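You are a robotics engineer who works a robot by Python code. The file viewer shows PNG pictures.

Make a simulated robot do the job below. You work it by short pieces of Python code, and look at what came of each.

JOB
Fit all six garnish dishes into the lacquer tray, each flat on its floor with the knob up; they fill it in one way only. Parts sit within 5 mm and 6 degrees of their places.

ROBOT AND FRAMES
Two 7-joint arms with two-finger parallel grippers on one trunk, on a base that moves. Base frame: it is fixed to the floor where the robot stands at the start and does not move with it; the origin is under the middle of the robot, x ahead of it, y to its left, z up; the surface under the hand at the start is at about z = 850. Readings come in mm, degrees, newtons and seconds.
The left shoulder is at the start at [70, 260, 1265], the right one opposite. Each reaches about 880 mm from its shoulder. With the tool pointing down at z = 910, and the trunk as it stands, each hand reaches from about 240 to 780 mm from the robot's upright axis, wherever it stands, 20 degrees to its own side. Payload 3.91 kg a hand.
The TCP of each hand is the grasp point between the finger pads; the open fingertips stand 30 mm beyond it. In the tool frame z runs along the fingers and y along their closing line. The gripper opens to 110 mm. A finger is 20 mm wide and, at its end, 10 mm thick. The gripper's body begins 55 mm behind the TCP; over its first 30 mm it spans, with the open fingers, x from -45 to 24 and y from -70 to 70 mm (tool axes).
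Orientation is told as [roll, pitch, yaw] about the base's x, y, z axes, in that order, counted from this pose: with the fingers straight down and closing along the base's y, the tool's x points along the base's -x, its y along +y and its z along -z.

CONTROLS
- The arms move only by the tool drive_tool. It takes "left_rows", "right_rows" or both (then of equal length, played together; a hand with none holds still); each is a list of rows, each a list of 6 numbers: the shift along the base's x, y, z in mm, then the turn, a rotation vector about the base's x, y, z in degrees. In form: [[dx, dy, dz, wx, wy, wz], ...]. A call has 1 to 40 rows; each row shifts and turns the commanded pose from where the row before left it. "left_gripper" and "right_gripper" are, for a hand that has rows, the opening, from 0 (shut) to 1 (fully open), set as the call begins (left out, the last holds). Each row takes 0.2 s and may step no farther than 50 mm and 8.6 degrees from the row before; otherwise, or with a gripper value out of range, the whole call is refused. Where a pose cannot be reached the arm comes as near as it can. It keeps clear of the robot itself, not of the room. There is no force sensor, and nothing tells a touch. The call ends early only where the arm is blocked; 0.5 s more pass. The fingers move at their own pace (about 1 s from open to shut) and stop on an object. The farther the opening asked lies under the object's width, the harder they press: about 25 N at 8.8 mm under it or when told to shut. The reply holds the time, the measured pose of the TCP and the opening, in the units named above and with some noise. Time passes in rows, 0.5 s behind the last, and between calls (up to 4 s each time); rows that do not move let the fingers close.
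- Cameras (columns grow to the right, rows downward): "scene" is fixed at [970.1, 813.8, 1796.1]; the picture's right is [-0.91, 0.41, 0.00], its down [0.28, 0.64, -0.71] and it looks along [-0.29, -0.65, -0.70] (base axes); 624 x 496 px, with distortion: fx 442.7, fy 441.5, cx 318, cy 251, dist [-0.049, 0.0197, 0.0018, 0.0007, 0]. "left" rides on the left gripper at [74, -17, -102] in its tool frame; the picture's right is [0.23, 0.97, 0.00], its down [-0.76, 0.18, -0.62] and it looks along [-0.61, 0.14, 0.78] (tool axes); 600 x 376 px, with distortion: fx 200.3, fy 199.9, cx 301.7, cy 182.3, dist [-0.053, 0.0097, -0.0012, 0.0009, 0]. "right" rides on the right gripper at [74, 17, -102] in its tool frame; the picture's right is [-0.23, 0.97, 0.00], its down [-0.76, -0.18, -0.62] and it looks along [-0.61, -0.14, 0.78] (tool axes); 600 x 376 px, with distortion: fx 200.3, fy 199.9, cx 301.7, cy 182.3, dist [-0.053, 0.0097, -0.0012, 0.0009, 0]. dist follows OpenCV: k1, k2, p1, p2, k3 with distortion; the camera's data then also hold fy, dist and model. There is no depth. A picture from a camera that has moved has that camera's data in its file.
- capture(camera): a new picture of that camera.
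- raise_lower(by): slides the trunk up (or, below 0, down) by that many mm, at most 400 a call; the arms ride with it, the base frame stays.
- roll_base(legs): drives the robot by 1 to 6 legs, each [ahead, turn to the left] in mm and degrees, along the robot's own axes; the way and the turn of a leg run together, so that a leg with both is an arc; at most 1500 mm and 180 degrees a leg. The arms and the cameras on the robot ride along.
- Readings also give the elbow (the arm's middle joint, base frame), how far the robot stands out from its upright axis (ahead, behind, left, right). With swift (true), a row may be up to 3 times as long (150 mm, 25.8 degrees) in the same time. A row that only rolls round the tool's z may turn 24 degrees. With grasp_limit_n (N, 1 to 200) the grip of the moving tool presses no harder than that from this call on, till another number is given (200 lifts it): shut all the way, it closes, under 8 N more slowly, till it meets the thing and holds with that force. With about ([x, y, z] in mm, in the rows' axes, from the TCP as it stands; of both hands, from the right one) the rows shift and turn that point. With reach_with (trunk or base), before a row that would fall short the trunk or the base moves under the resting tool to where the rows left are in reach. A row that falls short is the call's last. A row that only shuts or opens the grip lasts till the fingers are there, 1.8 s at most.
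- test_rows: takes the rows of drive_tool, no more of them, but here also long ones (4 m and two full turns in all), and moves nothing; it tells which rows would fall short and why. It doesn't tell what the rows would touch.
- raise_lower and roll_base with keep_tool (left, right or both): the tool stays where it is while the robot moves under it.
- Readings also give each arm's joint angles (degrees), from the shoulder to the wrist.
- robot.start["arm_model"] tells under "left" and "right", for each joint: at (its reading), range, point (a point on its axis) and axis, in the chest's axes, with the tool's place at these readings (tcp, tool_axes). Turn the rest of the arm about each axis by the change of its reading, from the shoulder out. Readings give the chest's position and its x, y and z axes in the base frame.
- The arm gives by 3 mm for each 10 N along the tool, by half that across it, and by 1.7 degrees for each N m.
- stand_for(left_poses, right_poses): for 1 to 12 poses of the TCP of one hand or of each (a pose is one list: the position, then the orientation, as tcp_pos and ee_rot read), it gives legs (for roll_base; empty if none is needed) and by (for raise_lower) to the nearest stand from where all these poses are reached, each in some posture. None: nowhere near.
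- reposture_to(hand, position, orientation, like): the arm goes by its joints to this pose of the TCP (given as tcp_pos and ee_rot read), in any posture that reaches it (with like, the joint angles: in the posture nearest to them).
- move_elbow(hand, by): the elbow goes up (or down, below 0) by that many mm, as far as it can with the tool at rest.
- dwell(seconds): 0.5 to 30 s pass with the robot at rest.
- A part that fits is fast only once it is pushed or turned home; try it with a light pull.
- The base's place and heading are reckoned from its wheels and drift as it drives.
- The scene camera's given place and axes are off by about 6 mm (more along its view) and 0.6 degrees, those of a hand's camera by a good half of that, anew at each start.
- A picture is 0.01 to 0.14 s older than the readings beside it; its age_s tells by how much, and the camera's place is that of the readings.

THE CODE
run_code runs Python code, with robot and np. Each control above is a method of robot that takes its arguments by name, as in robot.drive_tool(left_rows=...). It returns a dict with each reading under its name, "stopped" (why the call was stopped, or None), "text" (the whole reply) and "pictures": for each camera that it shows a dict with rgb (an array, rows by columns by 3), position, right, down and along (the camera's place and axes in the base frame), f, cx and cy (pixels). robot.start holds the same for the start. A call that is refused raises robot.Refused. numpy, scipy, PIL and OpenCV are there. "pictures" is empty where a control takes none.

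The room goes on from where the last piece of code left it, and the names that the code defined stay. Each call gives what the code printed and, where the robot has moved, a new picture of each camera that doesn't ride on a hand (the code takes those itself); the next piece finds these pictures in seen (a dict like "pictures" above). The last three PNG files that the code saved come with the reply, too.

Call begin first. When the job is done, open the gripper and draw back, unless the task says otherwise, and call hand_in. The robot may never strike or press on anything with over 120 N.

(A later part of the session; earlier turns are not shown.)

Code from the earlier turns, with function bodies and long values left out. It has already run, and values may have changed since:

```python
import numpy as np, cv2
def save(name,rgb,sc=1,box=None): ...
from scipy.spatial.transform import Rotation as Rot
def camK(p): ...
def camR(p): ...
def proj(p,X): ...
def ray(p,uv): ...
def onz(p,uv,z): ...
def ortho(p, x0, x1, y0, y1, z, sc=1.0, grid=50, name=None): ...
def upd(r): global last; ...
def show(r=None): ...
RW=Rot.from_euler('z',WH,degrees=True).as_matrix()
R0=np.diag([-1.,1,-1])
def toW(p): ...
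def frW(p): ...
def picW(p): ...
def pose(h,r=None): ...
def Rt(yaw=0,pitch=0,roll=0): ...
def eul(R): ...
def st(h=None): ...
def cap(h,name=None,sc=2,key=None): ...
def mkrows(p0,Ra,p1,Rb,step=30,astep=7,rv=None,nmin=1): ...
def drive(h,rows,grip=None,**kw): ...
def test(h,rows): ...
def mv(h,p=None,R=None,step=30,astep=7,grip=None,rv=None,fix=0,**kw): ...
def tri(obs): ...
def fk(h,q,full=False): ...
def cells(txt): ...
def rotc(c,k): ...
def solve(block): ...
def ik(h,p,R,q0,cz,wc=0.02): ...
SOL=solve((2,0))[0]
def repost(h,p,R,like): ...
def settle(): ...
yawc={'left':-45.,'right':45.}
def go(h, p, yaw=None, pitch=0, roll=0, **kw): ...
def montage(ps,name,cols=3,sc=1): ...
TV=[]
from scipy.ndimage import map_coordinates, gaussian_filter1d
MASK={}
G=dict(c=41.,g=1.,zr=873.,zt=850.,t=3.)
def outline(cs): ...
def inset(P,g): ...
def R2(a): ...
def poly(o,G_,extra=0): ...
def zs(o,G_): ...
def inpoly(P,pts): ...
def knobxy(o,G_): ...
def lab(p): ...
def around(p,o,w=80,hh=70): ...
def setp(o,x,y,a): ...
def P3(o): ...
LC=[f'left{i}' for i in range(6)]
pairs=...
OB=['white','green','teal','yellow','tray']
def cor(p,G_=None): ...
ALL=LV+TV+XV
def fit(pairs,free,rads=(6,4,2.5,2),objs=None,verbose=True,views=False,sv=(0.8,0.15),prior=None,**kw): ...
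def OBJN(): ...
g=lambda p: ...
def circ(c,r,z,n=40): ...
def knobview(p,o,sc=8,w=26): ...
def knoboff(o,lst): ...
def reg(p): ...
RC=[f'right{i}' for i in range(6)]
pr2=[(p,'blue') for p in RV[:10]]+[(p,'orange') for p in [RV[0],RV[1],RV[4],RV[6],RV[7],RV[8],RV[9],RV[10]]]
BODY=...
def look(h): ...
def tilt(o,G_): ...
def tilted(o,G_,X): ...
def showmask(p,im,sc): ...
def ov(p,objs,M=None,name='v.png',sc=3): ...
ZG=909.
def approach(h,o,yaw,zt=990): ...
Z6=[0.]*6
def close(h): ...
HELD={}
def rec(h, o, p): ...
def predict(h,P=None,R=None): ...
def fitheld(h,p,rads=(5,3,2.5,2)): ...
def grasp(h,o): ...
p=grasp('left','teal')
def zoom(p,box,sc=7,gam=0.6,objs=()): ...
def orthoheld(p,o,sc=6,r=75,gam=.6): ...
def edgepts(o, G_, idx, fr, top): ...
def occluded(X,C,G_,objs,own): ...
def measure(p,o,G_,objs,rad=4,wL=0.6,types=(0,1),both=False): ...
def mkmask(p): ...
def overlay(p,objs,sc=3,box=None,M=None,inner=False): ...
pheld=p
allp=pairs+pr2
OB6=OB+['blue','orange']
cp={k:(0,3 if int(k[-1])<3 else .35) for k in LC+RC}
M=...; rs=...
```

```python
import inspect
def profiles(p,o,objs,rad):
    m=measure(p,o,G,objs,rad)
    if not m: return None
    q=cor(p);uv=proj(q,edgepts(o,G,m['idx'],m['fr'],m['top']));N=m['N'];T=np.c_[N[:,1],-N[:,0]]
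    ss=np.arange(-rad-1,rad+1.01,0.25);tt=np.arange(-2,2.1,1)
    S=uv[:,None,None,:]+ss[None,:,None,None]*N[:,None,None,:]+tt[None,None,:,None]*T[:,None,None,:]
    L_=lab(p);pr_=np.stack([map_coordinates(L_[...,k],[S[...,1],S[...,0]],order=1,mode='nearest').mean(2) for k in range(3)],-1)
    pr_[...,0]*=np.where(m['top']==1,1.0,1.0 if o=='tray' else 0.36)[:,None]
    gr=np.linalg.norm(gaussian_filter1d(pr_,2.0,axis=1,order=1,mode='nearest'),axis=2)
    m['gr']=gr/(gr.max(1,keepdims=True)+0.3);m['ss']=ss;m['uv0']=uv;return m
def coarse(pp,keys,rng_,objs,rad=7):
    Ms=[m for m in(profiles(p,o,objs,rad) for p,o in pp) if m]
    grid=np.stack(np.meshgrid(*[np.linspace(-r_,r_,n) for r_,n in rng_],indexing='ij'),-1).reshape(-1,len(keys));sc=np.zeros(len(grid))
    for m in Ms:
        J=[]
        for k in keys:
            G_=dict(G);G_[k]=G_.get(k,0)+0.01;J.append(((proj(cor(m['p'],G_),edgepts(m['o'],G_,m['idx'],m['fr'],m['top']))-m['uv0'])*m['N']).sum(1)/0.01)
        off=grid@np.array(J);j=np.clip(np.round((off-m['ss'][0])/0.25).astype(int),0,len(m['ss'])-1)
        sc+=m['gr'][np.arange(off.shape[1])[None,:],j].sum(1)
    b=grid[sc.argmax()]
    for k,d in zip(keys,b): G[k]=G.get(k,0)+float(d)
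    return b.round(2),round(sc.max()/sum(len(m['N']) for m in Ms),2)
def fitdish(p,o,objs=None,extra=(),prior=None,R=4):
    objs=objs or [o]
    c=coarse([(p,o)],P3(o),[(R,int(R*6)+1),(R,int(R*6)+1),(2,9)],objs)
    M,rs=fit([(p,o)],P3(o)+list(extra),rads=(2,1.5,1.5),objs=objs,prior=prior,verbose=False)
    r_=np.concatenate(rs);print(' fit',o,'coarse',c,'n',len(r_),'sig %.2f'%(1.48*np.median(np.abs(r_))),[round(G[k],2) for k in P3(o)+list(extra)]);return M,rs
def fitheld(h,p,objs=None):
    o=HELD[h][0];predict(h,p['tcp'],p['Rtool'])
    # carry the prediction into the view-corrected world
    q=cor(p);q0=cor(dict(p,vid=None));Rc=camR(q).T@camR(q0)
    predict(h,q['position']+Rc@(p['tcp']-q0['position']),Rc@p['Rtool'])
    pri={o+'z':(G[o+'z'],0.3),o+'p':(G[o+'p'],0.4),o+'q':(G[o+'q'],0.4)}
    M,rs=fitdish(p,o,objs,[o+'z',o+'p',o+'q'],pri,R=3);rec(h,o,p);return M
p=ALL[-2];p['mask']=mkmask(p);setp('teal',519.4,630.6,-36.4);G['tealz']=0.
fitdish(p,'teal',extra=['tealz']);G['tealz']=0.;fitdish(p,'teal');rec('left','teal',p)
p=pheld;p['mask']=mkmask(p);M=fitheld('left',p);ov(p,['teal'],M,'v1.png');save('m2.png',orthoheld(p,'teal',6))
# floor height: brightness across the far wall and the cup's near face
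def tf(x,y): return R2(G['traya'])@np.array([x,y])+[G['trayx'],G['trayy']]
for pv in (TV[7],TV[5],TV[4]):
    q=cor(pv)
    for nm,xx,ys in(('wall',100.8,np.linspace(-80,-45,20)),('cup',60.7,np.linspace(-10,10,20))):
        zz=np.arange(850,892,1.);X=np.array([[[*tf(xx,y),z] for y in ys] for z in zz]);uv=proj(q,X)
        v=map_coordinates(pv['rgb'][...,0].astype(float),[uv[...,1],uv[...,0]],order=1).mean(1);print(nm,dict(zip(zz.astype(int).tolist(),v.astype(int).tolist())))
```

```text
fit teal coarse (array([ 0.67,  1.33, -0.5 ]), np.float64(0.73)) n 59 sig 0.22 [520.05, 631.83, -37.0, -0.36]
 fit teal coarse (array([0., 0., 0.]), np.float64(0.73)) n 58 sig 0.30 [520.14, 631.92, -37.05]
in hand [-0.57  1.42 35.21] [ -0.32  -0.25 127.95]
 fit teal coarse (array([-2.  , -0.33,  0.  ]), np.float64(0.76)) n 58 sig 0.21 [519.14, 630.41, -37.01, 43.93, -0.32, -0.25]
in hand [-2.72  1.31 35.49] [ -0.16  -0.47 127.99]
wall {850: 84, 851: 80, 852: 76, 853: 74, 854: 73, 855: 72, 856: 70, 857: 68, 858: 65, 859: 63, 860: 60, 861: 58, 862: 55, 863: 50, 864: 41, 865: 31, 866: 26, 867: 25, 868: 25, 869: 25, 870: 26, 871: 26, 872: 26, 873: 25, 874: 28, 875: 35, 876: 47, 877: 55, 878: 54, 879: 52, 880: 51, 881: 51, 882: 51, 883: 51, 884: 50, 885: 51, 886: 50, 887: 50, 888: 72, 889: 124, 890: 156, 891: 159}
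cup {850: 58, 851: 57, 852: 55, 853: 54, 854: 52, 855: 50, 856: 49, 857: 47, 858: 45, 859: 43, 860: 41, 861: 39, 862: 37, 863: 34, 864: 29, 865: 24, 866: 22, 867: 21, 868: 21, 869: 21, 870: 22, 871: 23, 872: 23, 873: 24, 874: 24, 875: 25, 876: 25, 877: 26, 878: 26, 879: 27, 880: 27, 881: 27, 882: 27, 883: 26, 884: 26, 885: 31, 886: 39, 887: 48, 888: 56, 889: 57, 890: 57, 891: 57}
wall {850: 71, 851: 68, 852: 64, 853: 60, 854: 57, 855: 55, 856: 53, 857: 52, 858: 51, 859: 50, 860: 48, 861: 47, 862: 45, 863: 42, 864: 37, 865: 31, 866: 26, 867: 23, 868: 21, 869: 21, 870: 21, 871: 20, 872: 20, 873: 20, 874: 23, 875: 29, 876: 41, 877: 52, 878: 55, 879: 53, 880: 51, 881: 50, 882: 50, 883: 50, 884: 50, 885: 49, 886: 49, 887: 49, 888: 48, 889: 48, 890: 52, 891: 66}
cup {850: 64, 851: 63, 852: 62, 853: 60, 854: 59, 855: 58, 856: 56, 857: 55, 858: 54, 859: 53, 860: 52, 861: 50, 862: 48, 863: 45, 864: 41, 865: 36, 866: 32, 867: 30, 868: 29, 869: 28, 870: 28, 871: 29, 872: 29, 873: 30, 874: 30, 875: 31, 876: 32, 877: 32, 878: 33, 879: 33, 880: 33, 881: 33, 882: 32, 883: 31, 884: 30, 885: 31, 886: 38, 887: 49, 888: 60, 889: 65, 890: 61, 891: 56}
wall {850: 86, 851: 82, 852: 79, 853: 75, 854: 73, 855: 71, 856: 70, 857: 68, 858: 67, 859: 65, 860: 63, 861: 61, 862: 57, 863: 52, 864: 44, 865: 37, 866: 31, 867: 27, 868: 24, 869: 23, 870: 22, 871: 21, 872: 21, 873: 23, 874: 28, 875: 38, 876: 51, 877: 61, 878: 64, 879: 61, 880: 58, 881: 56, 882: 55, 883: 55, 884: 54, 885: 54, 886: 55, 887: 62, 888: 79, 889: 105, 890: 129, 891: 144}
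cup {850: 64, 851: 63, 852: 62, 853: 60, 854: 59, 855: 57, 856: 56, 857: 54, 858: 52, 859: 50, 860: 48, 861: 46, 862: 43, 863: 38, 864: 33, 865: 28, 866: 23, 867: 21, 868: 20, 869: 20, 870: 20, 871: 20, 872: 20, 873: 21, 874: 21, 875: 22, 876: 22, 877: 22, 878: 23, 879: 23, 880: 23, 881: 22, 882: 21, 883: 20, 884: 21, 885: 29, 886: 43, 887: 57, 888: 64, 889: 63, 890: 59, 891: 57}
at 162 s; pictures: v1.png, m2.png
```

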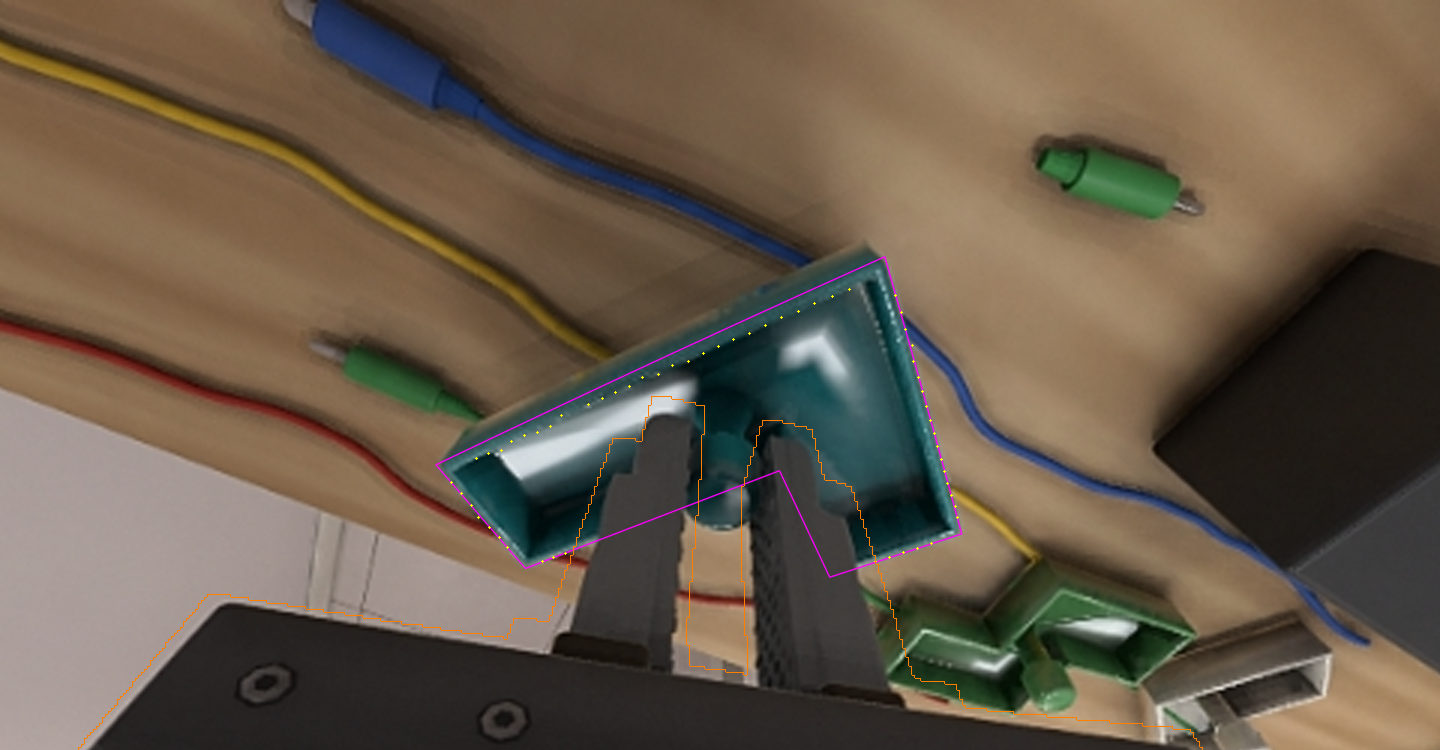

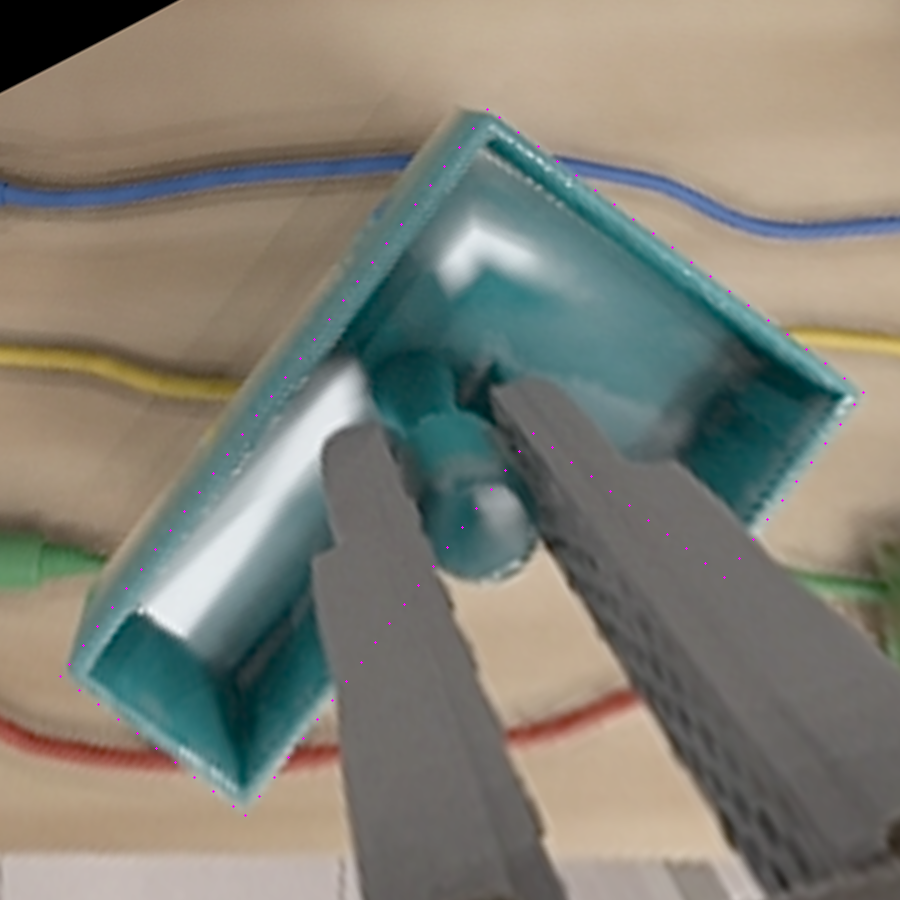

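```python
D=[];V=[]
for p in ALL:
    off=p['Rtool'].T@(p['position']-p['tcp']);nom=np.array([74,-17 if p['hand']=='left' else 17,-102])
    d=p['Rtool']@(off-nom);v=np.array([G.get(f"v{p['vid']}_{k}",0) for k in range(3)])
    print(p['vid'],p['hand'],off.round(1),'world d',d.round(1),'v',v.round(1),(camR(p)@p['Rtool'])[2].round(4))
    if v.any() and p['hand']=='left': D.append(d);V.append(v)
D=np.array(D);V=np.array(V);print(np.corrcoef(D.T,V.T)[:3,3:].round(2),D.std(0),V.std(0),(D+V).std(0),D.mean(0))
```

```text
0 left [  74.3  -17.9 -101.1] world d [-0.8 -0.4 -0.9] v [ 0.2  0.1 -0.4] [-0.6068  0.1421  0.7821]
1 left [  73.4  -17.9 -101.8] world d [ 0.5 -0.9 -0.2] v [ 0.1  0.4 -0.2] [-0.607   0.1416  0.782 ]
2 left [  73.9  -15.6 -102.3] world d [1.3 0.6 0.3] v [-0.6 -0.2 -0. ] [-0.6057  0.1397  0.7834]
3 left [  74.4  -17.2 -101.2] world d [-0.   0.4 -0.8] v [-0.6 -0.4  0. ] [-0.6074  0.143   0.7814]
4 left [  72.6  -18.3 -101.2] world d [-1.4  1.3 -0.8] v [ 0.4 -0.7  0.8] [-0.6059  0.1416  0.7829]
5 left [  74.4  -17.7 -101.7] world d [ 0.8  0.  -0.3] v [-0.7  0.3  0.3] [-0.6062  0.1388  0.7831]
6 left [ 74.6 -17.1 -99.8] world d [-0.2 -0.5 -2.2] v [0.7 0.  1.5] [-0.6052  0.1427  0.7832]
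7 left [  74.4  -17.  -102.8] world d [ 0.4 -0.2  0.8] v [-0.2  0.  -0.3] [-0.6074  0.141   0.7818]
8 left [  74.3  -18.  -101.4] world d [-0.9  0.6 -0.6] v [ 0.4 -0.2  0.9] [-0.6065  0.142   0.7823]
9 left [  75.5  -17.6 -101.8] world d [-0.   1.6 -0.2] v [-0.4 -0.1 -0.9] [-0.6062  0.1418  0.7826]
10 left [  73.2  -17.2 -101.6] world d [-0.8  0.2 -0.4] v [-0.5 -0.  -0.3] [-0.6041  0.1427  0.784 ]
11 left [  73.3  -15.2 -100.5] world d [-1.9  0.4 -1.5] v [ 0.2 -0.3  1.1] [-0.6077  0.1388  0.7819]
12 left [  74.9  -17.4 -100.7] world d [-0.4  0.9 -1.3] v [-0.3 -0.4 -0.3] [-0.6108  0.1414  0.779 ]
13 left [  72.8  -17.2 -101.7] world d [ 0.9 -0.8 -0.3] v [-0.5  0.6 -0.3] [-0.6076  0.1413  0.7816]
14 left [  75.1  -17.9 -101.1] world d [-1.4 -0.2 -0.9] v [0.2 0.2 0.5] [-0.6066  0.1414  0.7823]
15 left [  75.3  -16.3 -102.1] world d [-0.5  1.4  0.1] v [ 0.  -0.6 -0. ] [-0.6063  0.1428  0.7823]
16 left [  73.6  -16.5 -101.5] world d [ 0.4 -0.5 -0.5] v [-0.1  1.3  0.5] [-0.6077  0.142   0.7813]
17 left [  72.4  -17.7 -101.4] world d [-1.4  0.9 -0.6] v [ 0.6  0.1 -0.2] [-0.6072  0.1417  0.7818]
18 left [  73.2  -18.3 -102.4] world d [-1.5 -0.3  0.4] v [ 0.1 -0.3 -0. ] [-0.6041  0.1443  0.7837]
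19 left [  73.9  -18.1 -101.9] world d [-0.6 -0.9 -0.1] v [0.5 0.8 0.3] [-0.6063  0.1426  0.7823]
20 left [  75.4  -17.2 -101.2] world d [-1.   0.6 -1.1] v [ 0.1 -0.7  0.2] [-0.6074  0.1401  0.782 ]
21 left [  74.7  -17.  -102.7] world d [-0.6  0.5  0.6] v [ 0.6 -0.8 -0.8] [-0.6049  0.1421  0.7835]
22 left [  74.6  -16.6 -101.6] world d [-0.2  0.6 -0.5] v [-0.5 -1.   0.4] [-0.6057  0.1382  0.7836]
23 left [  74.3  -16.3 -102.2] world d [-0.1  0.7  0.2] v [ 0.2 -0.1  0.2] [-0.6036  0.1416  0.7846]
24 left [  71.2  -18.4 -101.9] world d [-3.1 -0.2 -0.1] v [ 1.5  0.2 -0.3] [-0.609   0.1432  0.7802]
25 left [  73.5  -16.7 -101.9] world d [-0.1 -0.6 -0.1] v [-0.4  0.2 -0.6] [-0.6071  0.1411  0.782 ]
26 left [  75.   -16.3 -101.7] world d [-1.   0.7 -0.3] v [-0.9  1.3 -0.8] [-0.6082  0.14    0.7813]
27 left [  74.8  -18.3 -102.2] world d [-1.5  0.1  0.2] v [-0.1  0.1 -0.8] [-0.6095  0.145   0.7794]
28 right [  73.9   16.8 -100.7] world d [ 0.2 -0.  -1.3] v [-0.4 -0.5  1.3] [-0.6059 -0.1423  0.7827]
29 right [  74.4   17.3 -103.6] world d [-0.4  0.3  1.6] v [ 0.8 -0.2 -0.7] [-0.6069 -0.1424  0.7819]
30 right [  73.7   16.7 -102. ] world d [ 0.4  0.2 -0. ] v [ 0.7  0.1 -0.1] [-0.6059 -0.1398  0.7832]
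31 right [  74.4   16.5 -102.7] world d [0.6 0.1 0.7] v [-0.1  0.2 -0.7] [-0.6068 -0.1424  0.782 ]
32 right [  74.2   16.3 -101.4] world d [-0.1  0.7 -0.6] v [ 0.8 -0.4 -0.1] [-0.608  -0.1391  0.7816]
33 right [  73.7   18.9 -101.7] world d [ 1.9  0.  -0.3] v [-0.7 -0.1  0. ] [-0.6055 -0.1424  0.783 ]
34 right [  72.    17.1 -103.6] world d [0.4 2.  1.6] v [-0.2 -0.3 -1.1] [-0.6086 -0.1414  0.7808]
35 right [  73.8   16.5 -101.1] world d [ 0.8 -0.2 -0.7] v [-0.8  0.1  1.8] [-0.6053 -0.14    0.7836]
36 right [  73.9   17.9 -102.7] world d [-0.3  0.9  0.6] v [ 0.1  0.4 -1.2] [-0.6056 -0.1442  0.7826]
37 right [  72.    16.7 -102.3] world d [1.3 1.6 0.3] v [-0.3 -0.  -0. ] [-0.6071 -0.1422  0.7818]
38 right [  73.    16.4 -100.9] world d [ 1.  -0.6 -1.1] v [0.  0.7 0.5] [-0.6074 -0.137   0.7825]
39 left [  72.9  -16.3 -101.3] world d [-0.8 -1.  -0.7] v [0 0 0] [-0.6072  0.143   0.7816]
40 left [  73.4  -18.6 -101.7] world d [-1.   1.3 -0.3] v [0 0 0] [-0.6069  0.1422  0.7819]
41 left [  75.1  -17.7 -101.6] world d [ 0.9  1.  -0.4] v [0 0 0] [-0.6068  0.1423  0.782 ]
42 left [  75.   -17.5 -101. ] world d [ 0.8  0.7 -0.9] v [0 0 0] [-0.6071  0.1422  0.7818]
43 left [  72.8  -17.7 -100.9] world d [-1.4  0.3 -1.1] v [0 0 0] [-0.6071  0.1429  0.7817]
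[[-0.62  0.15 -0.06]
 [-0.15 -0.55 -0.08]
 [-0.12  0.05 -0.61]] [0.93982811 0.68764923 0.65355319] [0.52087357 0.54235683 0.58968663] [0.73738659 0.59902829 0.54865691] [-0.54660279  0.2221366  -0.40067657]
at 162 s; pictures: none, as the robot has not moved
```

```python
MOUNT={}
for h in('left','right'):
    ps=[p for p in ALL if p['hand']==h]
    MOUNT[h]=(np.mean([p['Rtool'].T@(p['position']-p['tcp']) for p in ps],0),Rot.from_matrix([p['Rtool'].T@camR(p).T for p in ps]).mean().as_matrix());print(MOUNT[h][0])
def fuse(p):
    t,Rm=MOUNT[p['hand']];Rc=camR(p).T@Rm.T
    R=Rot.from_matrix([Rc,p['Rtool']]).mean().as_matrix();P=0.5*(p['tcp']+p['position']-R@t)
    p['tcp'],p['Rtool']=P,R;p['position']=P+R@t;p['right'],p['down'],p['along']=(R@Rm).T;return p
def look(h):
    settle();p=reg(fuse(cap(h)));p['mask']=mkmask(p);return p
def toolpose(p):
    q=cor(p);q0=cor(dict(p,vid=None));Rc=camR(q).T@camR(q0)
    return q['position']+Rc@(p['tcp']-q0['position']),Rc@p['Rtool']
p=fuse(ALL[-2]);G['tealz']=0.;G['tealp']=G['tealq']=0.;setp('teal',520,631.9,-37);fitdish(p,'teal');rec('left','teal',p)
p=fuse(pheld);fitheld('left',p)
FZ=12.   # height of the tray floor over the table
def target(o,dx=0,dy=0):
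    k,off,cc=SOL[o];c=np.mean(list(cc),0)*G['c']+[dx,dy]
    return np.r_[tf(*c),G['traya']+90*k]
def intray(o):
    k,off,cc=SOL[o];c=np.mean(list(cc),0)*G['c']
    d=R2(-G['traya'])@(np.array([G[o+'x'],G[o+'y']])-[G['trayx'],G['trayy']])-c
    a=(G[o+'a']-G['traya']-90*k+180)%360-180
    if o=='green': a=(a+90)%180-90
    if o=='yellow': a=(a+45)%90-45
    return np.r_[d,a,G.get(o+'z',0)-FZ]
PLACED=[]
def toolfor(h,tg,lift):
    o,t,Ro=HELD[h];a0=Rot.from_matrix(R0@Ro).as_euler('xyz',degrees=True)[2];yaw=tg[2]-a0
    return yaw,np.r_[tg[:2],G['zr']+FZ+lift]-Rt(yaw)@t
yaw,P=toolfor('left',target('teal',1,-1),26);print(yaw,P)
go('left',[500,600,1000],-165,step=20)
go('left',[460,330,1000],-100,step=25)
go('left',[P[0],P[1],1000],yaw,step=25);go('left',P,yaw,step=15);st('left')
def viewfit(p,objs,verbose=True):
    v=p['vid'];pp=[(p,o) for o in ['tray']+PLACED]
    for k in range(6): G[f'v{v}_{k}']=0.
    c=coarse(pp,[f'v{v}_0',f'v{v}_1'],[(2.5,16),(2.5,16)],objs,rad=5)
    M,rs=fit(pp,[],rads=(2,1.5,1.5),objs=objs,views=True,sv=(0.8,0.15),verbose=False)
    if verbose: print(' view',c,[(m['o'],len(r_),round(1.48*float(np.median(np.abs(r_))),2)) for m,r_ in zip(M,rs)],[round(G[f'v{v}_{k}'],2) for k in range(6)])
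    return M
def sense(h,name='v1.png'):
    o=HELD[h][0];p=look(h);objs=['tray']+PLACED+[o];predict(h,p['tcp'],p['Rtool'])
    M=viewfit(p,objs);M+=fitheld(h,p,objs);e=intray(o)
    print('off place (dx,dy,da,height)',e.round(2),'tilt',round(G[o+'p'],2),round(G[o+'q'],2),'tcp',toolpose(p)[0].round(1))
    if name: ov(p,objs,M,name)
    return p,e
p,e=sense('left')
```

```text
[  74.01114213  -17.28224672 -101.56899609]
[  73.5603932    17.01459391 -102.05140057]
 fit teal coarse (array([-0.33, -0.33,  0.  ]), np.float64(0.73)) n 59 sig 0.26 [519.69, 631.68, -37.06]
in hand [-1.52  1.63 34.96] [ -0.32  -0.27 127.91]
 fit teal coarse (array([0., 0., 0.]), np.float64(0.74)) n 58 sig 0.19 [519.76, 630.42, -37.05, 44.05, -0.31, -0.1]
in hand [-1.48  1.59 35.03] [ -0.22  -0.33 127.94]
-38.40457471154714 [453.07464044  43.92487275 947.31088012]
left p [453.7  46.7 946.6] rpy [ -0.2   0.  -38.4] grip 16.9 q [96.7, 4.9, -110.9, 115.4, -68.6, -2.3, 160.4] elb [ 499.  259. 1300.] stopped None
 view (array([-0.17,  0.5 ]), np.float64(0.81)) [('tray', 88, 0.21)] [0.06, 0.41, 0.08, 0.03, 0.06, 0.02]
 fit teal coarse (array([0., 0., 0.]), np.float64(0.85)) n 59 sig 0.15 [455.52, 47.95, 89.47, 38.23, 0.02, 0.02]
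in hand [-1.38  1.65 34.88] [ -0.16  -0.2  127.88]
off place (dx,dy,da,height) [ 1.26  2.7  -0.06 26.23] tilt 0.02 0.02 tcp [453.5  47.6 947.4]
at 171 s; pictures: scene, v1.png
```

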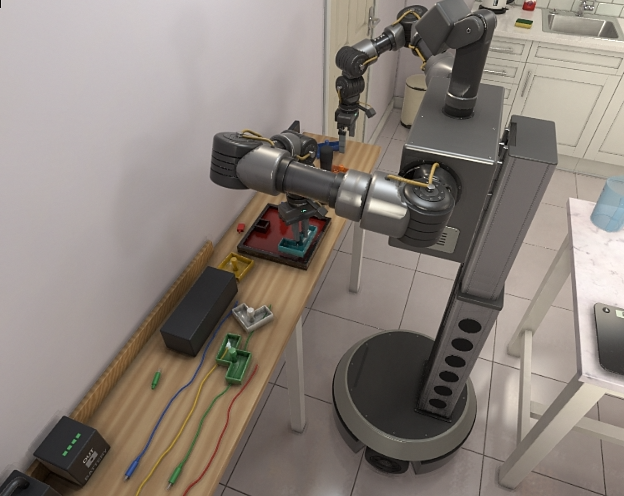

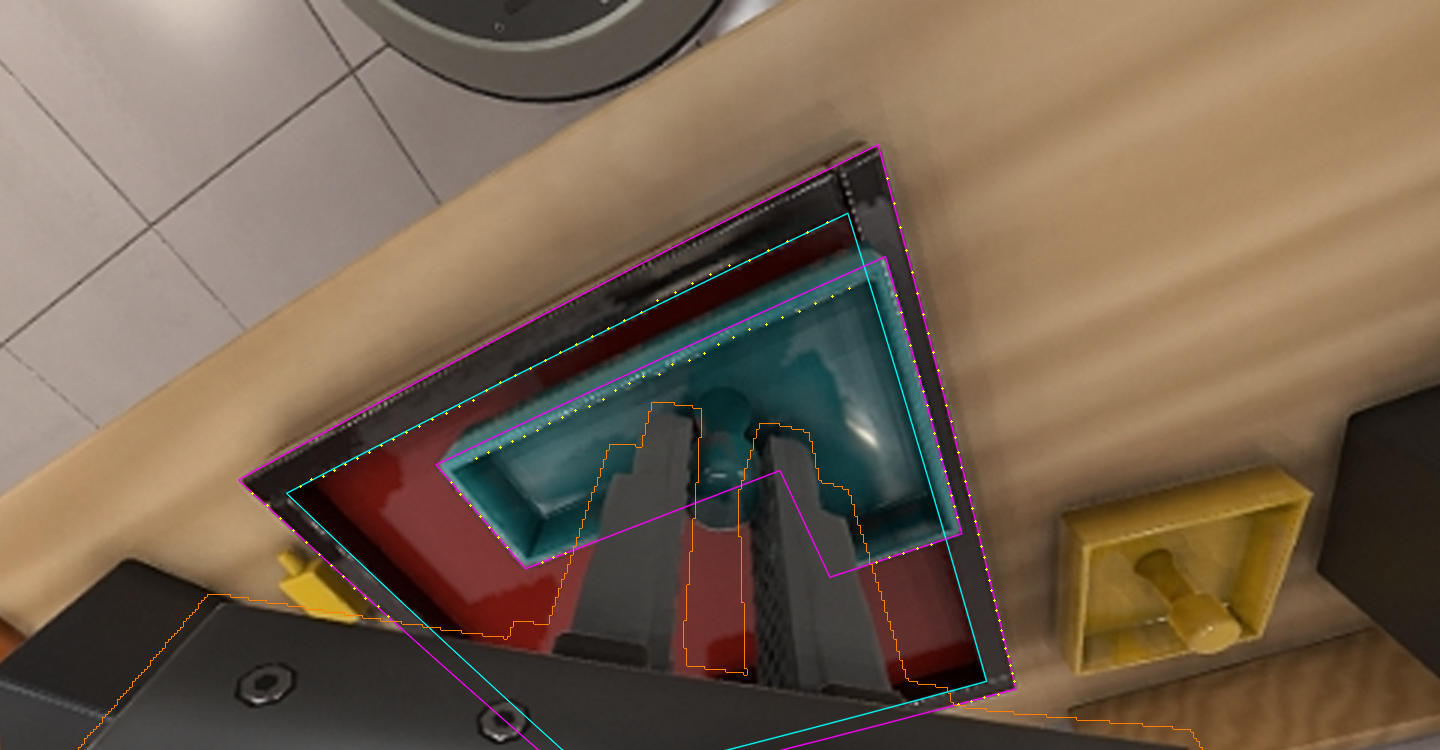

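```python
def rel(h,d,dyaw=0,step=4,tiltv=(0,0),grip=None):
    d=np.asarray(d,float);n=int(max(1,np.ceil(np.linalg.norm(d)/step),np.ceil(abs(dyaw)/2)))
    r=drive(h,[list(np.r_[RW@d/n,RW@np.array([tiltv[0],tiltv[1],dyaw])/n])]*n,grip);yawc[h]+=dyaw
    if r['stopped']: raise RuntimeError('stopped')
def corr(h,e,want,level=False):
    o=HELD[h][0];d=np.r_[R2(G['traya'])@(np.array(want[:2])-e[:2]),want[2]-e[3]]
    da=-e[2] if abs(e[2])>0.08 else 0
    tv=(-G[o+'p'],-G[o+'q']) if level else (0,0)
    P,R=pose(h);arm=R@HELD[h][1];d-=np.cross(np.radians([tv[0],tv[1],da]),arm)
    rel(h,d,da,tiltv=tv)
corr('left',e,(1,-1,22));p,e=sense('left',None)
corr('left',e,(1,-1,14));p,e=sense('left')
```

```text
view (array([-0.17,  1.83]), np.float64(0.81)) [('tray', 84, 0.17)] [-0.23, 1.27, 0.55, 0.09, 0.05, 0.06]
 fit teal coarse (array([0., 0., 0.]), np.float64(0.85)) n 59 sig 0.13 [455.79, 43.77, 89.52, 34.28, 0.17, 0.1]
in hand [-1.37  1.62 34.83] [-1.2000e-01 -2.3000e-01  1.2789e+02]
off place (dx,dy,da,height) [ 1.570e+00 -1.480e+00 -2.000e-02  2.228e+01] tilt 0.17 0.1 tcp [453.9  43.4 943.4]
 view (array([1.17, 0.17]), np.float64(0.86)) [('tray', 59, 0.15)] [0.64, -0.08, 0.14, -0.02, -0.06, 0.12]
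 fit teal coarse (array([0., 0., 0.]), np.float64(0.86)) n 59 sig 0.13 [455.17, 44.14, 89.56, 26.28, 0.08, -0.01]
in hand [-1.35  1.6  34.79] [-9.000e-02 -2.500e-01  1.279e+02]
off place (dx,dy,da,height) [ 0.94 -1.11  0.03 14.28] tilt 0.08 -0.01 tcp [453.2  43.8 935.3]
at 173 s; pictures: scene, v1.png
```

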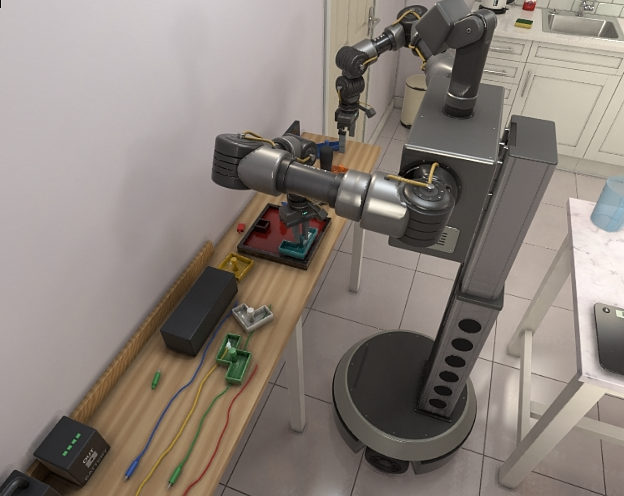

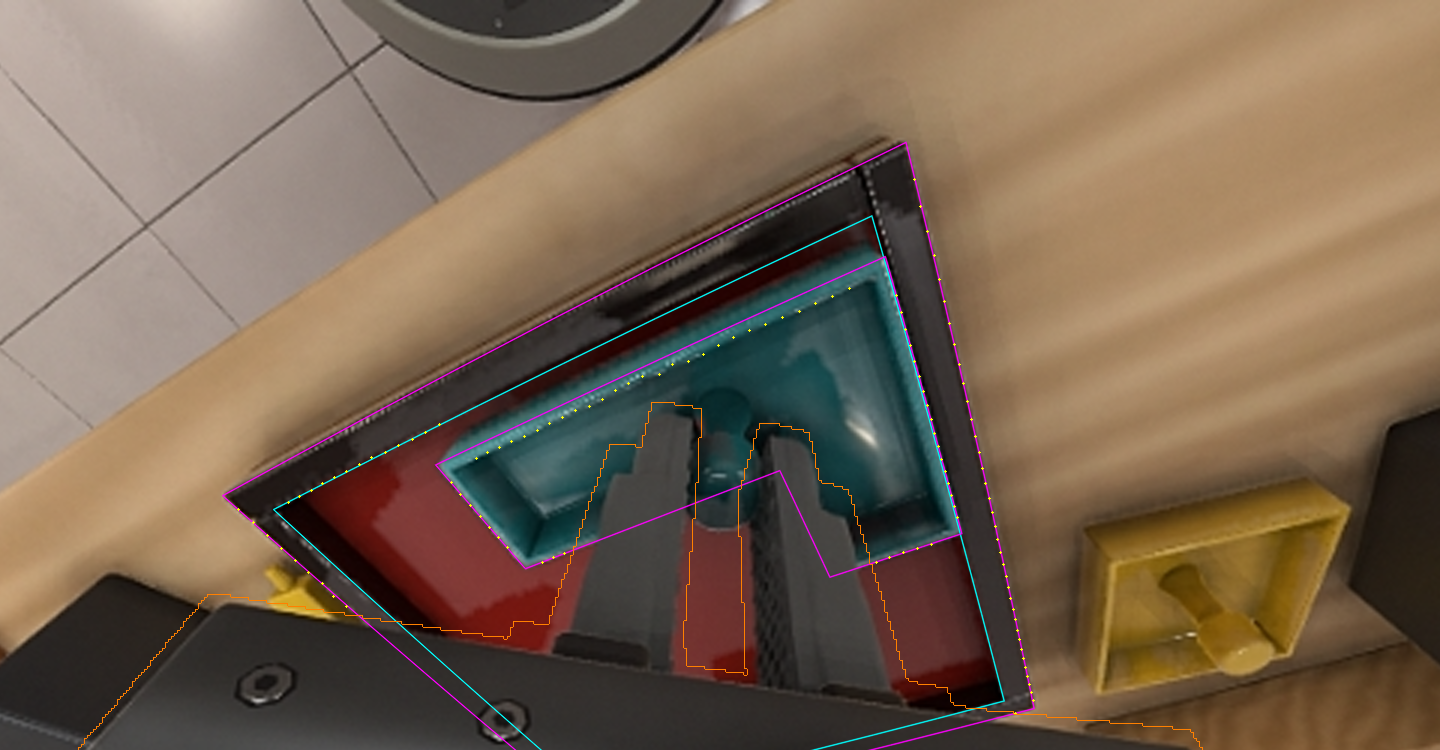

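```python
corr('left',e,(1,-1,3));p,e=sense('left',None)
corr('left',e,(-0.7,0.7,1.5));p,e=sense('left',None)
corr('left',e,(-0.8,0.8,-0.3));p,e=sense('left',None)
rel('left',[0,0,-1]);p,e=sense('left')
```

```text
view (array([0.17, 0.17]), np.float64(0.85)) [('tray', 54, 0.16)] [0.03, 0.06, -0.26, 0.03, -0.02, 0.1]
 fit teal coarse (array([0., 0., 0.]), np.float64(0.86)) n 59 sig 0.13 [454.15, 44.45, 89.58, 15.3, 0.13, 0.1]
in hand [-1.34  1.6  34.76] [-5.000e-02 -2.600e-01  1.279e+02]
off place (dx,dy,da,height) [-0.08 -0.81  0.04  3.3 ] tilt 0.13 0.1 tcp [452.2  44.1 924.3]
 view (array([-0.5 ,  0.17]), np.float64(0.85)) [('tray', 54, 0.13)] [-0.55, -0.07, -0.17, 0.01, 0.03, 0.06]
 fit teal coarse (array([0., 0., 0.]), np.float64(0.85)) n 59 sig 0.12 [454.09, 46.19, 89.6, 13.13, 0.13, 0.08]
in hand [-1.34  1.58 34.74] [-3.0000e-02 -2.9000e-01  1.2792e+02]
off place (dx,dy,da,height) [-0.15  0.92  0.07  1.13] tilt 0.13 0.08 tcp [452.1  45.9 922.2]
 view (array([-0.5 , -0.17]), np.float64(0.85)) [('tray', 53, 0.13)] [-0.68, -0.31, -0.4, 0.0, 0.03, 0.1]
 fit teal coarse (array([0., 0., 0.]), np.float64(0.85)) n 59 sig 0.10 [453.29, 45.7, 89.63, 12.65, 0.13, 0.14]
in hand [-1.31  1.57 34.7 ] [-3.0000e-02 -3.0000e-01  1.2794e+02]
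off place (dx,dy,da,height) [-0.95  0.43  0.1   0.65] tilt 0.13 0.14 tcp [451.4  45.4 921.6]
 view (array([-0.83, -0.17]), np.float64(0.84)) [('tray', 52, 0.13)] [-0.67, -0.25, -0.43, 0.02, 0.03, 0.09]
 fit teal coarse (array([0., 0., 0.]), np.float64(0.86)) n 59 sig 0.09 [453.38, 45.59, 89.62, 12.25, 0.1, 0.18]
in hand [-1.28  1.55 34.68] [ 2.0000e-02 -2.5000e-01  1.2794e+02]
off place (dx,dy,da,height) [-0.86  0.33  0.09  0.25] tilt 0.1 0.18 tcp [451.5  45.3 921.2]
at 177 s; pictures: scene, v1.png
```

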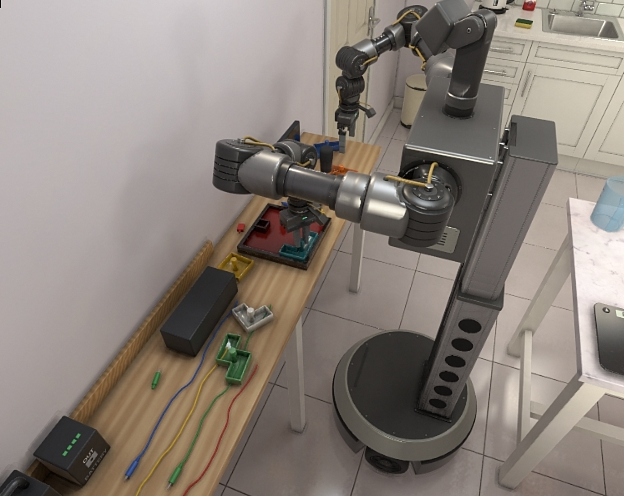

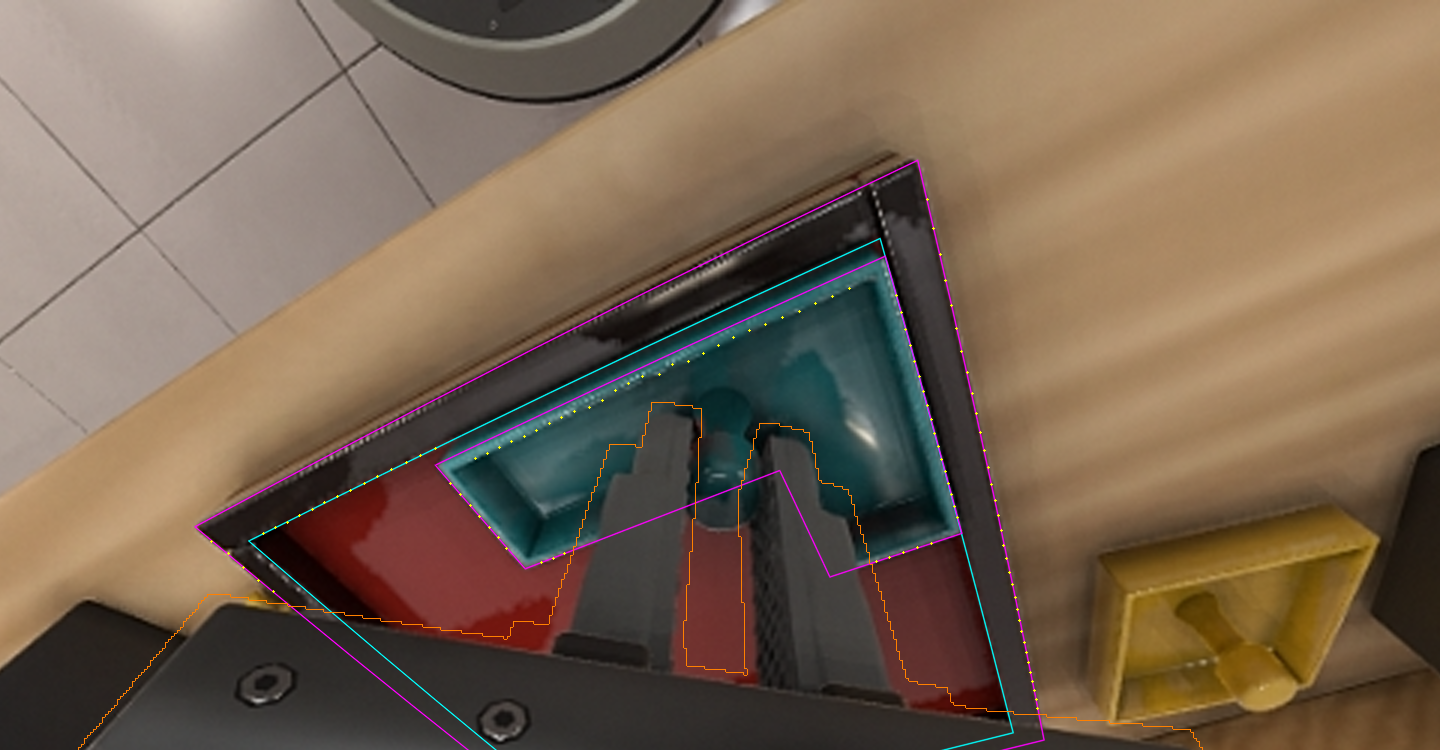

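```python
rel('left',[0,0,-1]);p,e=sense('left',None)
def release(h):
    o=HELD[h][0]
    rel(h,[0,0,0.8]);drive(h,[Z6]*4,grip=0.33);st(h)
    rel(h,[0,0,35],step=7);HELD.pop(h);G.pop(o+'p');G.pop(o+'q');G[o+'z']=FZ
    p=look(h);objs=['tray']+PLACED+[o];M=viewfit(p,objs)
    M2,_=fitdish(p,o,objs,[o+'z'],R=2);print('rests at',intray(o).round(2));G[o+'z']=FZ;M2,_=fitdish(p,o,objs,R=1);print('rests at',intray(o).round(2))
    PLACED.append(o);ov(p,objs,M+M2,'v1.png')
release('left')
```

```text
view (array([-0.5 , -0.17]), np.float64(0.85)) [('tray', 52, 0.16)] [-0.59, -0.28, -0.43, 0.02, 0.02, 0.1]
 fit teal coarse (array([0., 0., 0.]), np.float64(0.86)) n 59 sig 0.10 [453.47, 45.53, 89.64, 12.22, 0.1, 0.24]
in hand [-1.31  1.57 34.67] [ 1.0000e-01 -2.4000e-01  1.2794e+02]
off place (dx,dy,da,height) [-0.76  0.26  0.11  0.22] tilt 0.1 0.24 tcp [451.6  45.2 921.2]
left p [452.1  45.3 920.6] rpy [ -0.2   0.  -38.4] grip 36.7 q [93.9, 3.8, -113.5, 113.1, -66.8, -5.3, 159.1] elb [ 501.  251. 1280.] stopped None
 view (array([ 0.17, -0.83]), np.float64(0.86)) [('tray', 65, 0.15)] [-0.07, -0.86, -0.46, 0.01, -0.05, -0.0]
 fit teal coarse (array([0., 0., 0.]), np.float64(0.86)) n 59 sig 0.10 [453.39, 45.6, 89.43, 12.39]
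rests at [-0.85  0.33 -0.11  0.39]
 fit teal coarse (array([0., 0., 0.]), np.float64(0.87)) n 59 sig 0.18 [453.52, 45.6, 89.42]
rests at [-0.72  0.33 -0.11  0.  ]
at 182 s; pictures: scene, v1.png
```

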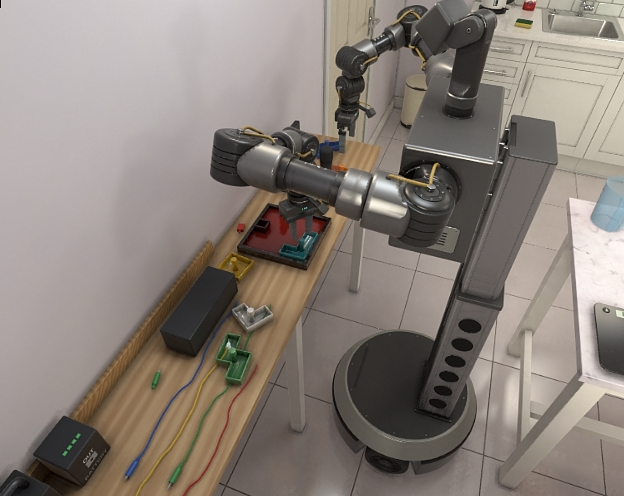

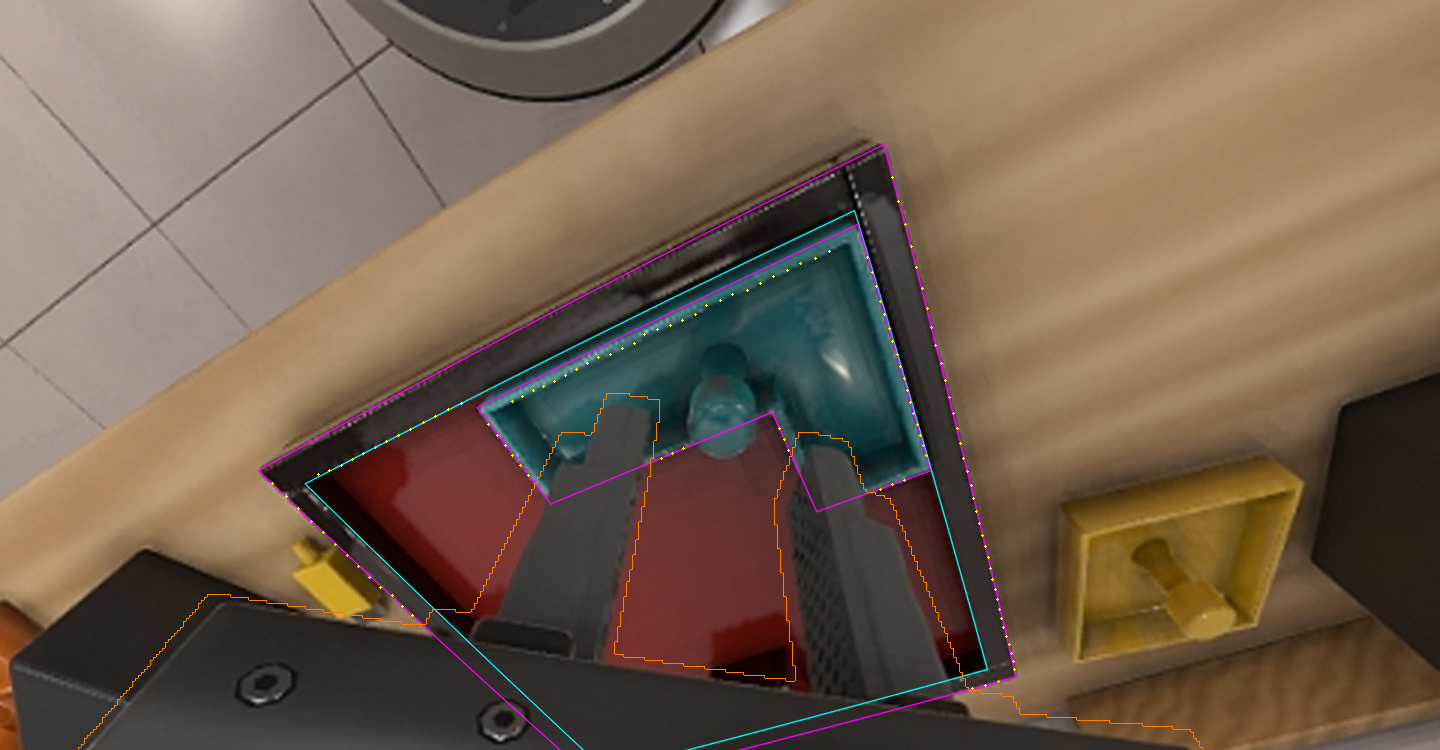

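```python
FZ=12.3;G['tealz']=FZ
def approach(h,o,yaw,zt=990,g=0.45):
    k=knobxy(o,G);old=[G[x] for x in P3(o)]
    go(h,[*k,zt],yaw,grip=g);go(h,[*k,945],yaw,step=15)
    p=look(h);M,rs=fitdish(p,o);d=np.array([G[x] for x in P3(o)])-old
    print('shift',d.round(2));ov(p,[o],M,'v0.png',2)
    if np.abs(d).max()>3 or np.median(np.abs(rs[0]))>0.3 or len(rs[0])<25: print('CHECK');return False
    for z in(ZG+8,ZG,ZG):
        d=np.r_[knobxy(o,G),z]-p['tcp']
        if z==ZG and np.linalg.norm(d)<0.7: break
        e=eul(Rot.from_euler('z',-yaw,degrees=True).as_matrix()@p['Rtool'])
        rel(h,d,step=7);p=look(h);M,rs=fitdish(p,o,R=2)
        if np.median(np.abs(rs[0]))>0.4: print('CHECK');ov(p,[o],M,'v1.png');return False
    st(h);print('knob-tcp',(np.r_[knobxy(o,G),ZG]-p['tcp']).round(2));ov(p,[o],M,'v1.png')
    return True
def grasp(h,o):
    close(h);p=look(h);G[o+'z']=0.;M,rs=fitdish(p,o,extra=[o+'z'],prior={o+'z':(0,0.6)},R=3);rec(h,o,p)
    rel(h,[0,0,12]);rel(h,[0,0,33],step=11);st(h)
    p=look(h);M=fitheld(h,p);ov(p,[o],M,'v2.png');return p
go('left',[460,100,1000],-60)
ok=approach('left','white',-282)
```

```text
fit white coarse (array([-0.33, -0.67,  0.  ]), np.float64(0.87)) n 59 sig 0.15 [484.3, 320.58, 57.18]
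shift [-0.49 -0.67 -0.04]
 fit white coarse (array([0.33, 0.67, 0.  ]), np.float64(0.87)) n 51 sig 0.15 [484.65, 321.29, 57.25]
 fit white coarse (array([ 0.33, -0.33,  0.  ]), np.float64(0.87)) n 50 sig 0.18 [484.89, 320.91, 57.24]
left p [484.5 323.1 909.3] rpy [-0.3  0.3 78. ] grip 49.7 q [97.2, 46.3, -124.2, 117.7, -61.4, -8.6, -124.2] elb [ 405.  517. 1288.] stopped None
knob-tcp [-0.08  0.08  0.05]
at 195 s; pictures: scene, v0.png, v1.png
```

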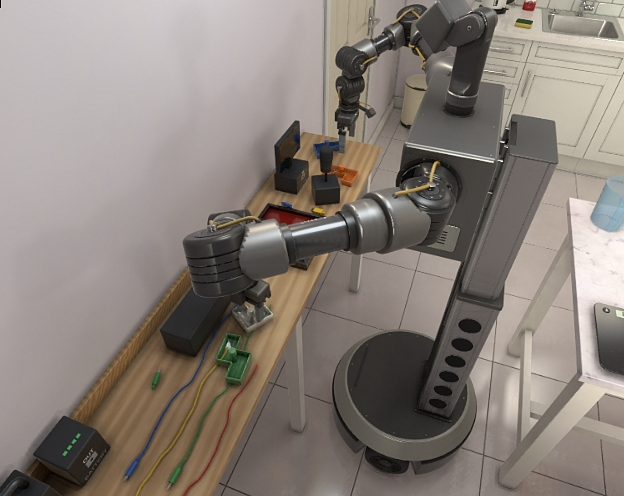

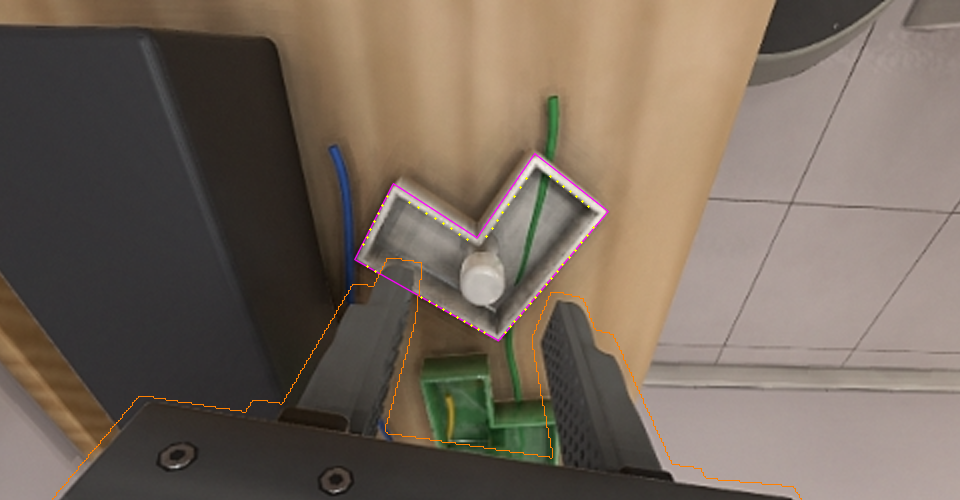

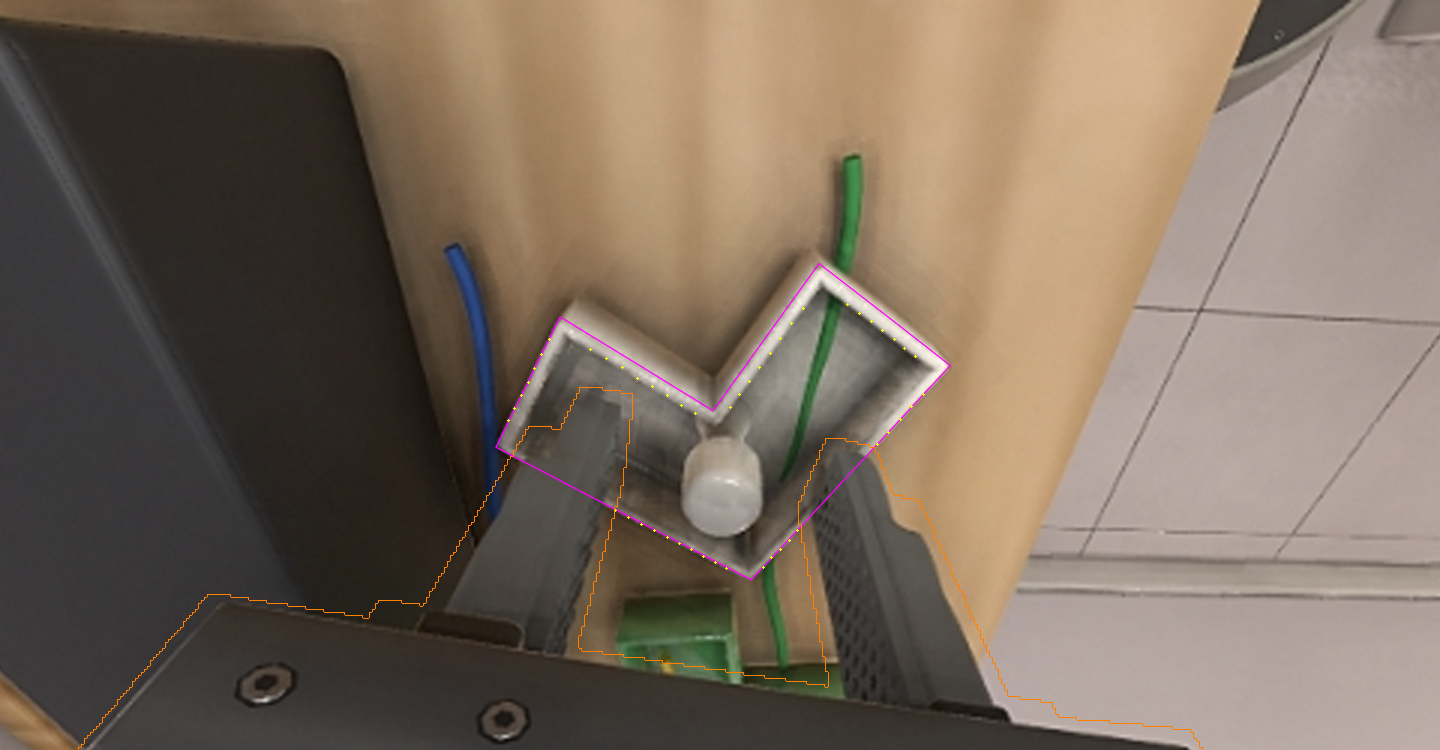

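```python
p=grasp('left','white')
def carry(h,o,off,via,yawnear,lift=30):
    yaw,P=toolfor(h,target(o,*off),lift);yaw+=360*np.round((yawnear-yaw)/360);print('place yaw',round(yaw,1),P.round(1))
    y0=yawc[h]
    for v,f in via: go(h,v,y0+(yaw-y0)*f,step=22)
    go(h,[P[0],P[1],via[-1][0][2]],yaw,step=22);go(h,P+[0,0,22],yaw,step=15);st(h)
    p,e=sense(h,None);corr(h,e,(*off,lift),level=True);return sense(h)
p,e=carry('left','white',(-1,0.3),[([480,310,1000],0),([490,170,1000],0.8)],-70)
```

```text
left p [484.8 323.1 909.2] rpy [-0.2  0.2 78. ] grip 16.7 q [97.2, 46.2, -124.2, 117.6, -61.4, -8.4, -124.3] elb [ 404.  514. 1288.] stopped None
 fit white coarse (array([0.33, 0.  , 0.  ]), np.float64(0.87)) n 46 sig 0.10 [485.38, 320.83, 57.31, 0.02]
in hand [ 2.4  -1.28 34.56] [  0.28  -0.12 -20.71]
left p [484.2 322.4 953.1] rpy [-0.3  0.3 78. ] grip 16.7 q [103.2, 47.1, -123.2, 121.3, -64.9, -4.3, -121.3] elb [ 394.  518. 1321.] stopped None
 fit white coarse (array([0., 0., 0.]), np.float64(0.89)) n 46 sig 0.09 [485.0, 320.04, 57.19, 44.52, 0.16, -0.19]
in hand [ 2.44 -1.34 34.45] [  0.34  -0.4  -20.84]
place yaw -69.6 [591.6  46.  951. ]
left p [593.1  45.8 974.2] rpy [ -0.1   0.3 -69.4] grip 16.7 q [98.7, 3.2, -111.9, 83.8, -69.9, 11.1, 101.6] elb [ 501.  249. 1313.] stopped None
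 view (array([-1.5,  0.5]), np.float64(0.76)) [('tray', 96, 0.23), ('teal', 49, 0.16)] [-1.4, -0.01, 0.34, 0.16, 0.04, 0.02]
 fit white coarse (array([0., 0., 0.]), np.float64(0.89)) n 45 sig 0.07 [589.18, 48.2, -90.31, 65.75, 0.07, -0.01]
in hand [ 2.48 -1.36 34.39] [  0.29  -0.4  -20.97]
off place (dx,dy,da,height) [-1.32  0.72  0.16 53.45] tilt 0.07 -0.01 tcp [591.5  46.1 974.4]
 view (array([-1.17, -0.17]), np.float64(0.75)) [('tray', 81, 0.26), ('teal', 46, 0.16)] [-0.94, -0.46, 0.82, 0.13, 0.01, 0.0]
 fit white coarse (array([0., 0., 0.]), np.float64(0.89)) n 46 sig 0.06 [590.07, 48.69, -90.94, 42.69, -0.0, 0.04]
in hand [ 2.5  -1.36 34.37] [  0.29  -0.44 -20.99]
off place (dx,dy,da,height) [-0.44  1.22 -0.47 30.39] tilt -0.0 0.04 tcp [592.4  46.5 951.3]
at 211 s; pictures: scene, v2.png, v1.png
```

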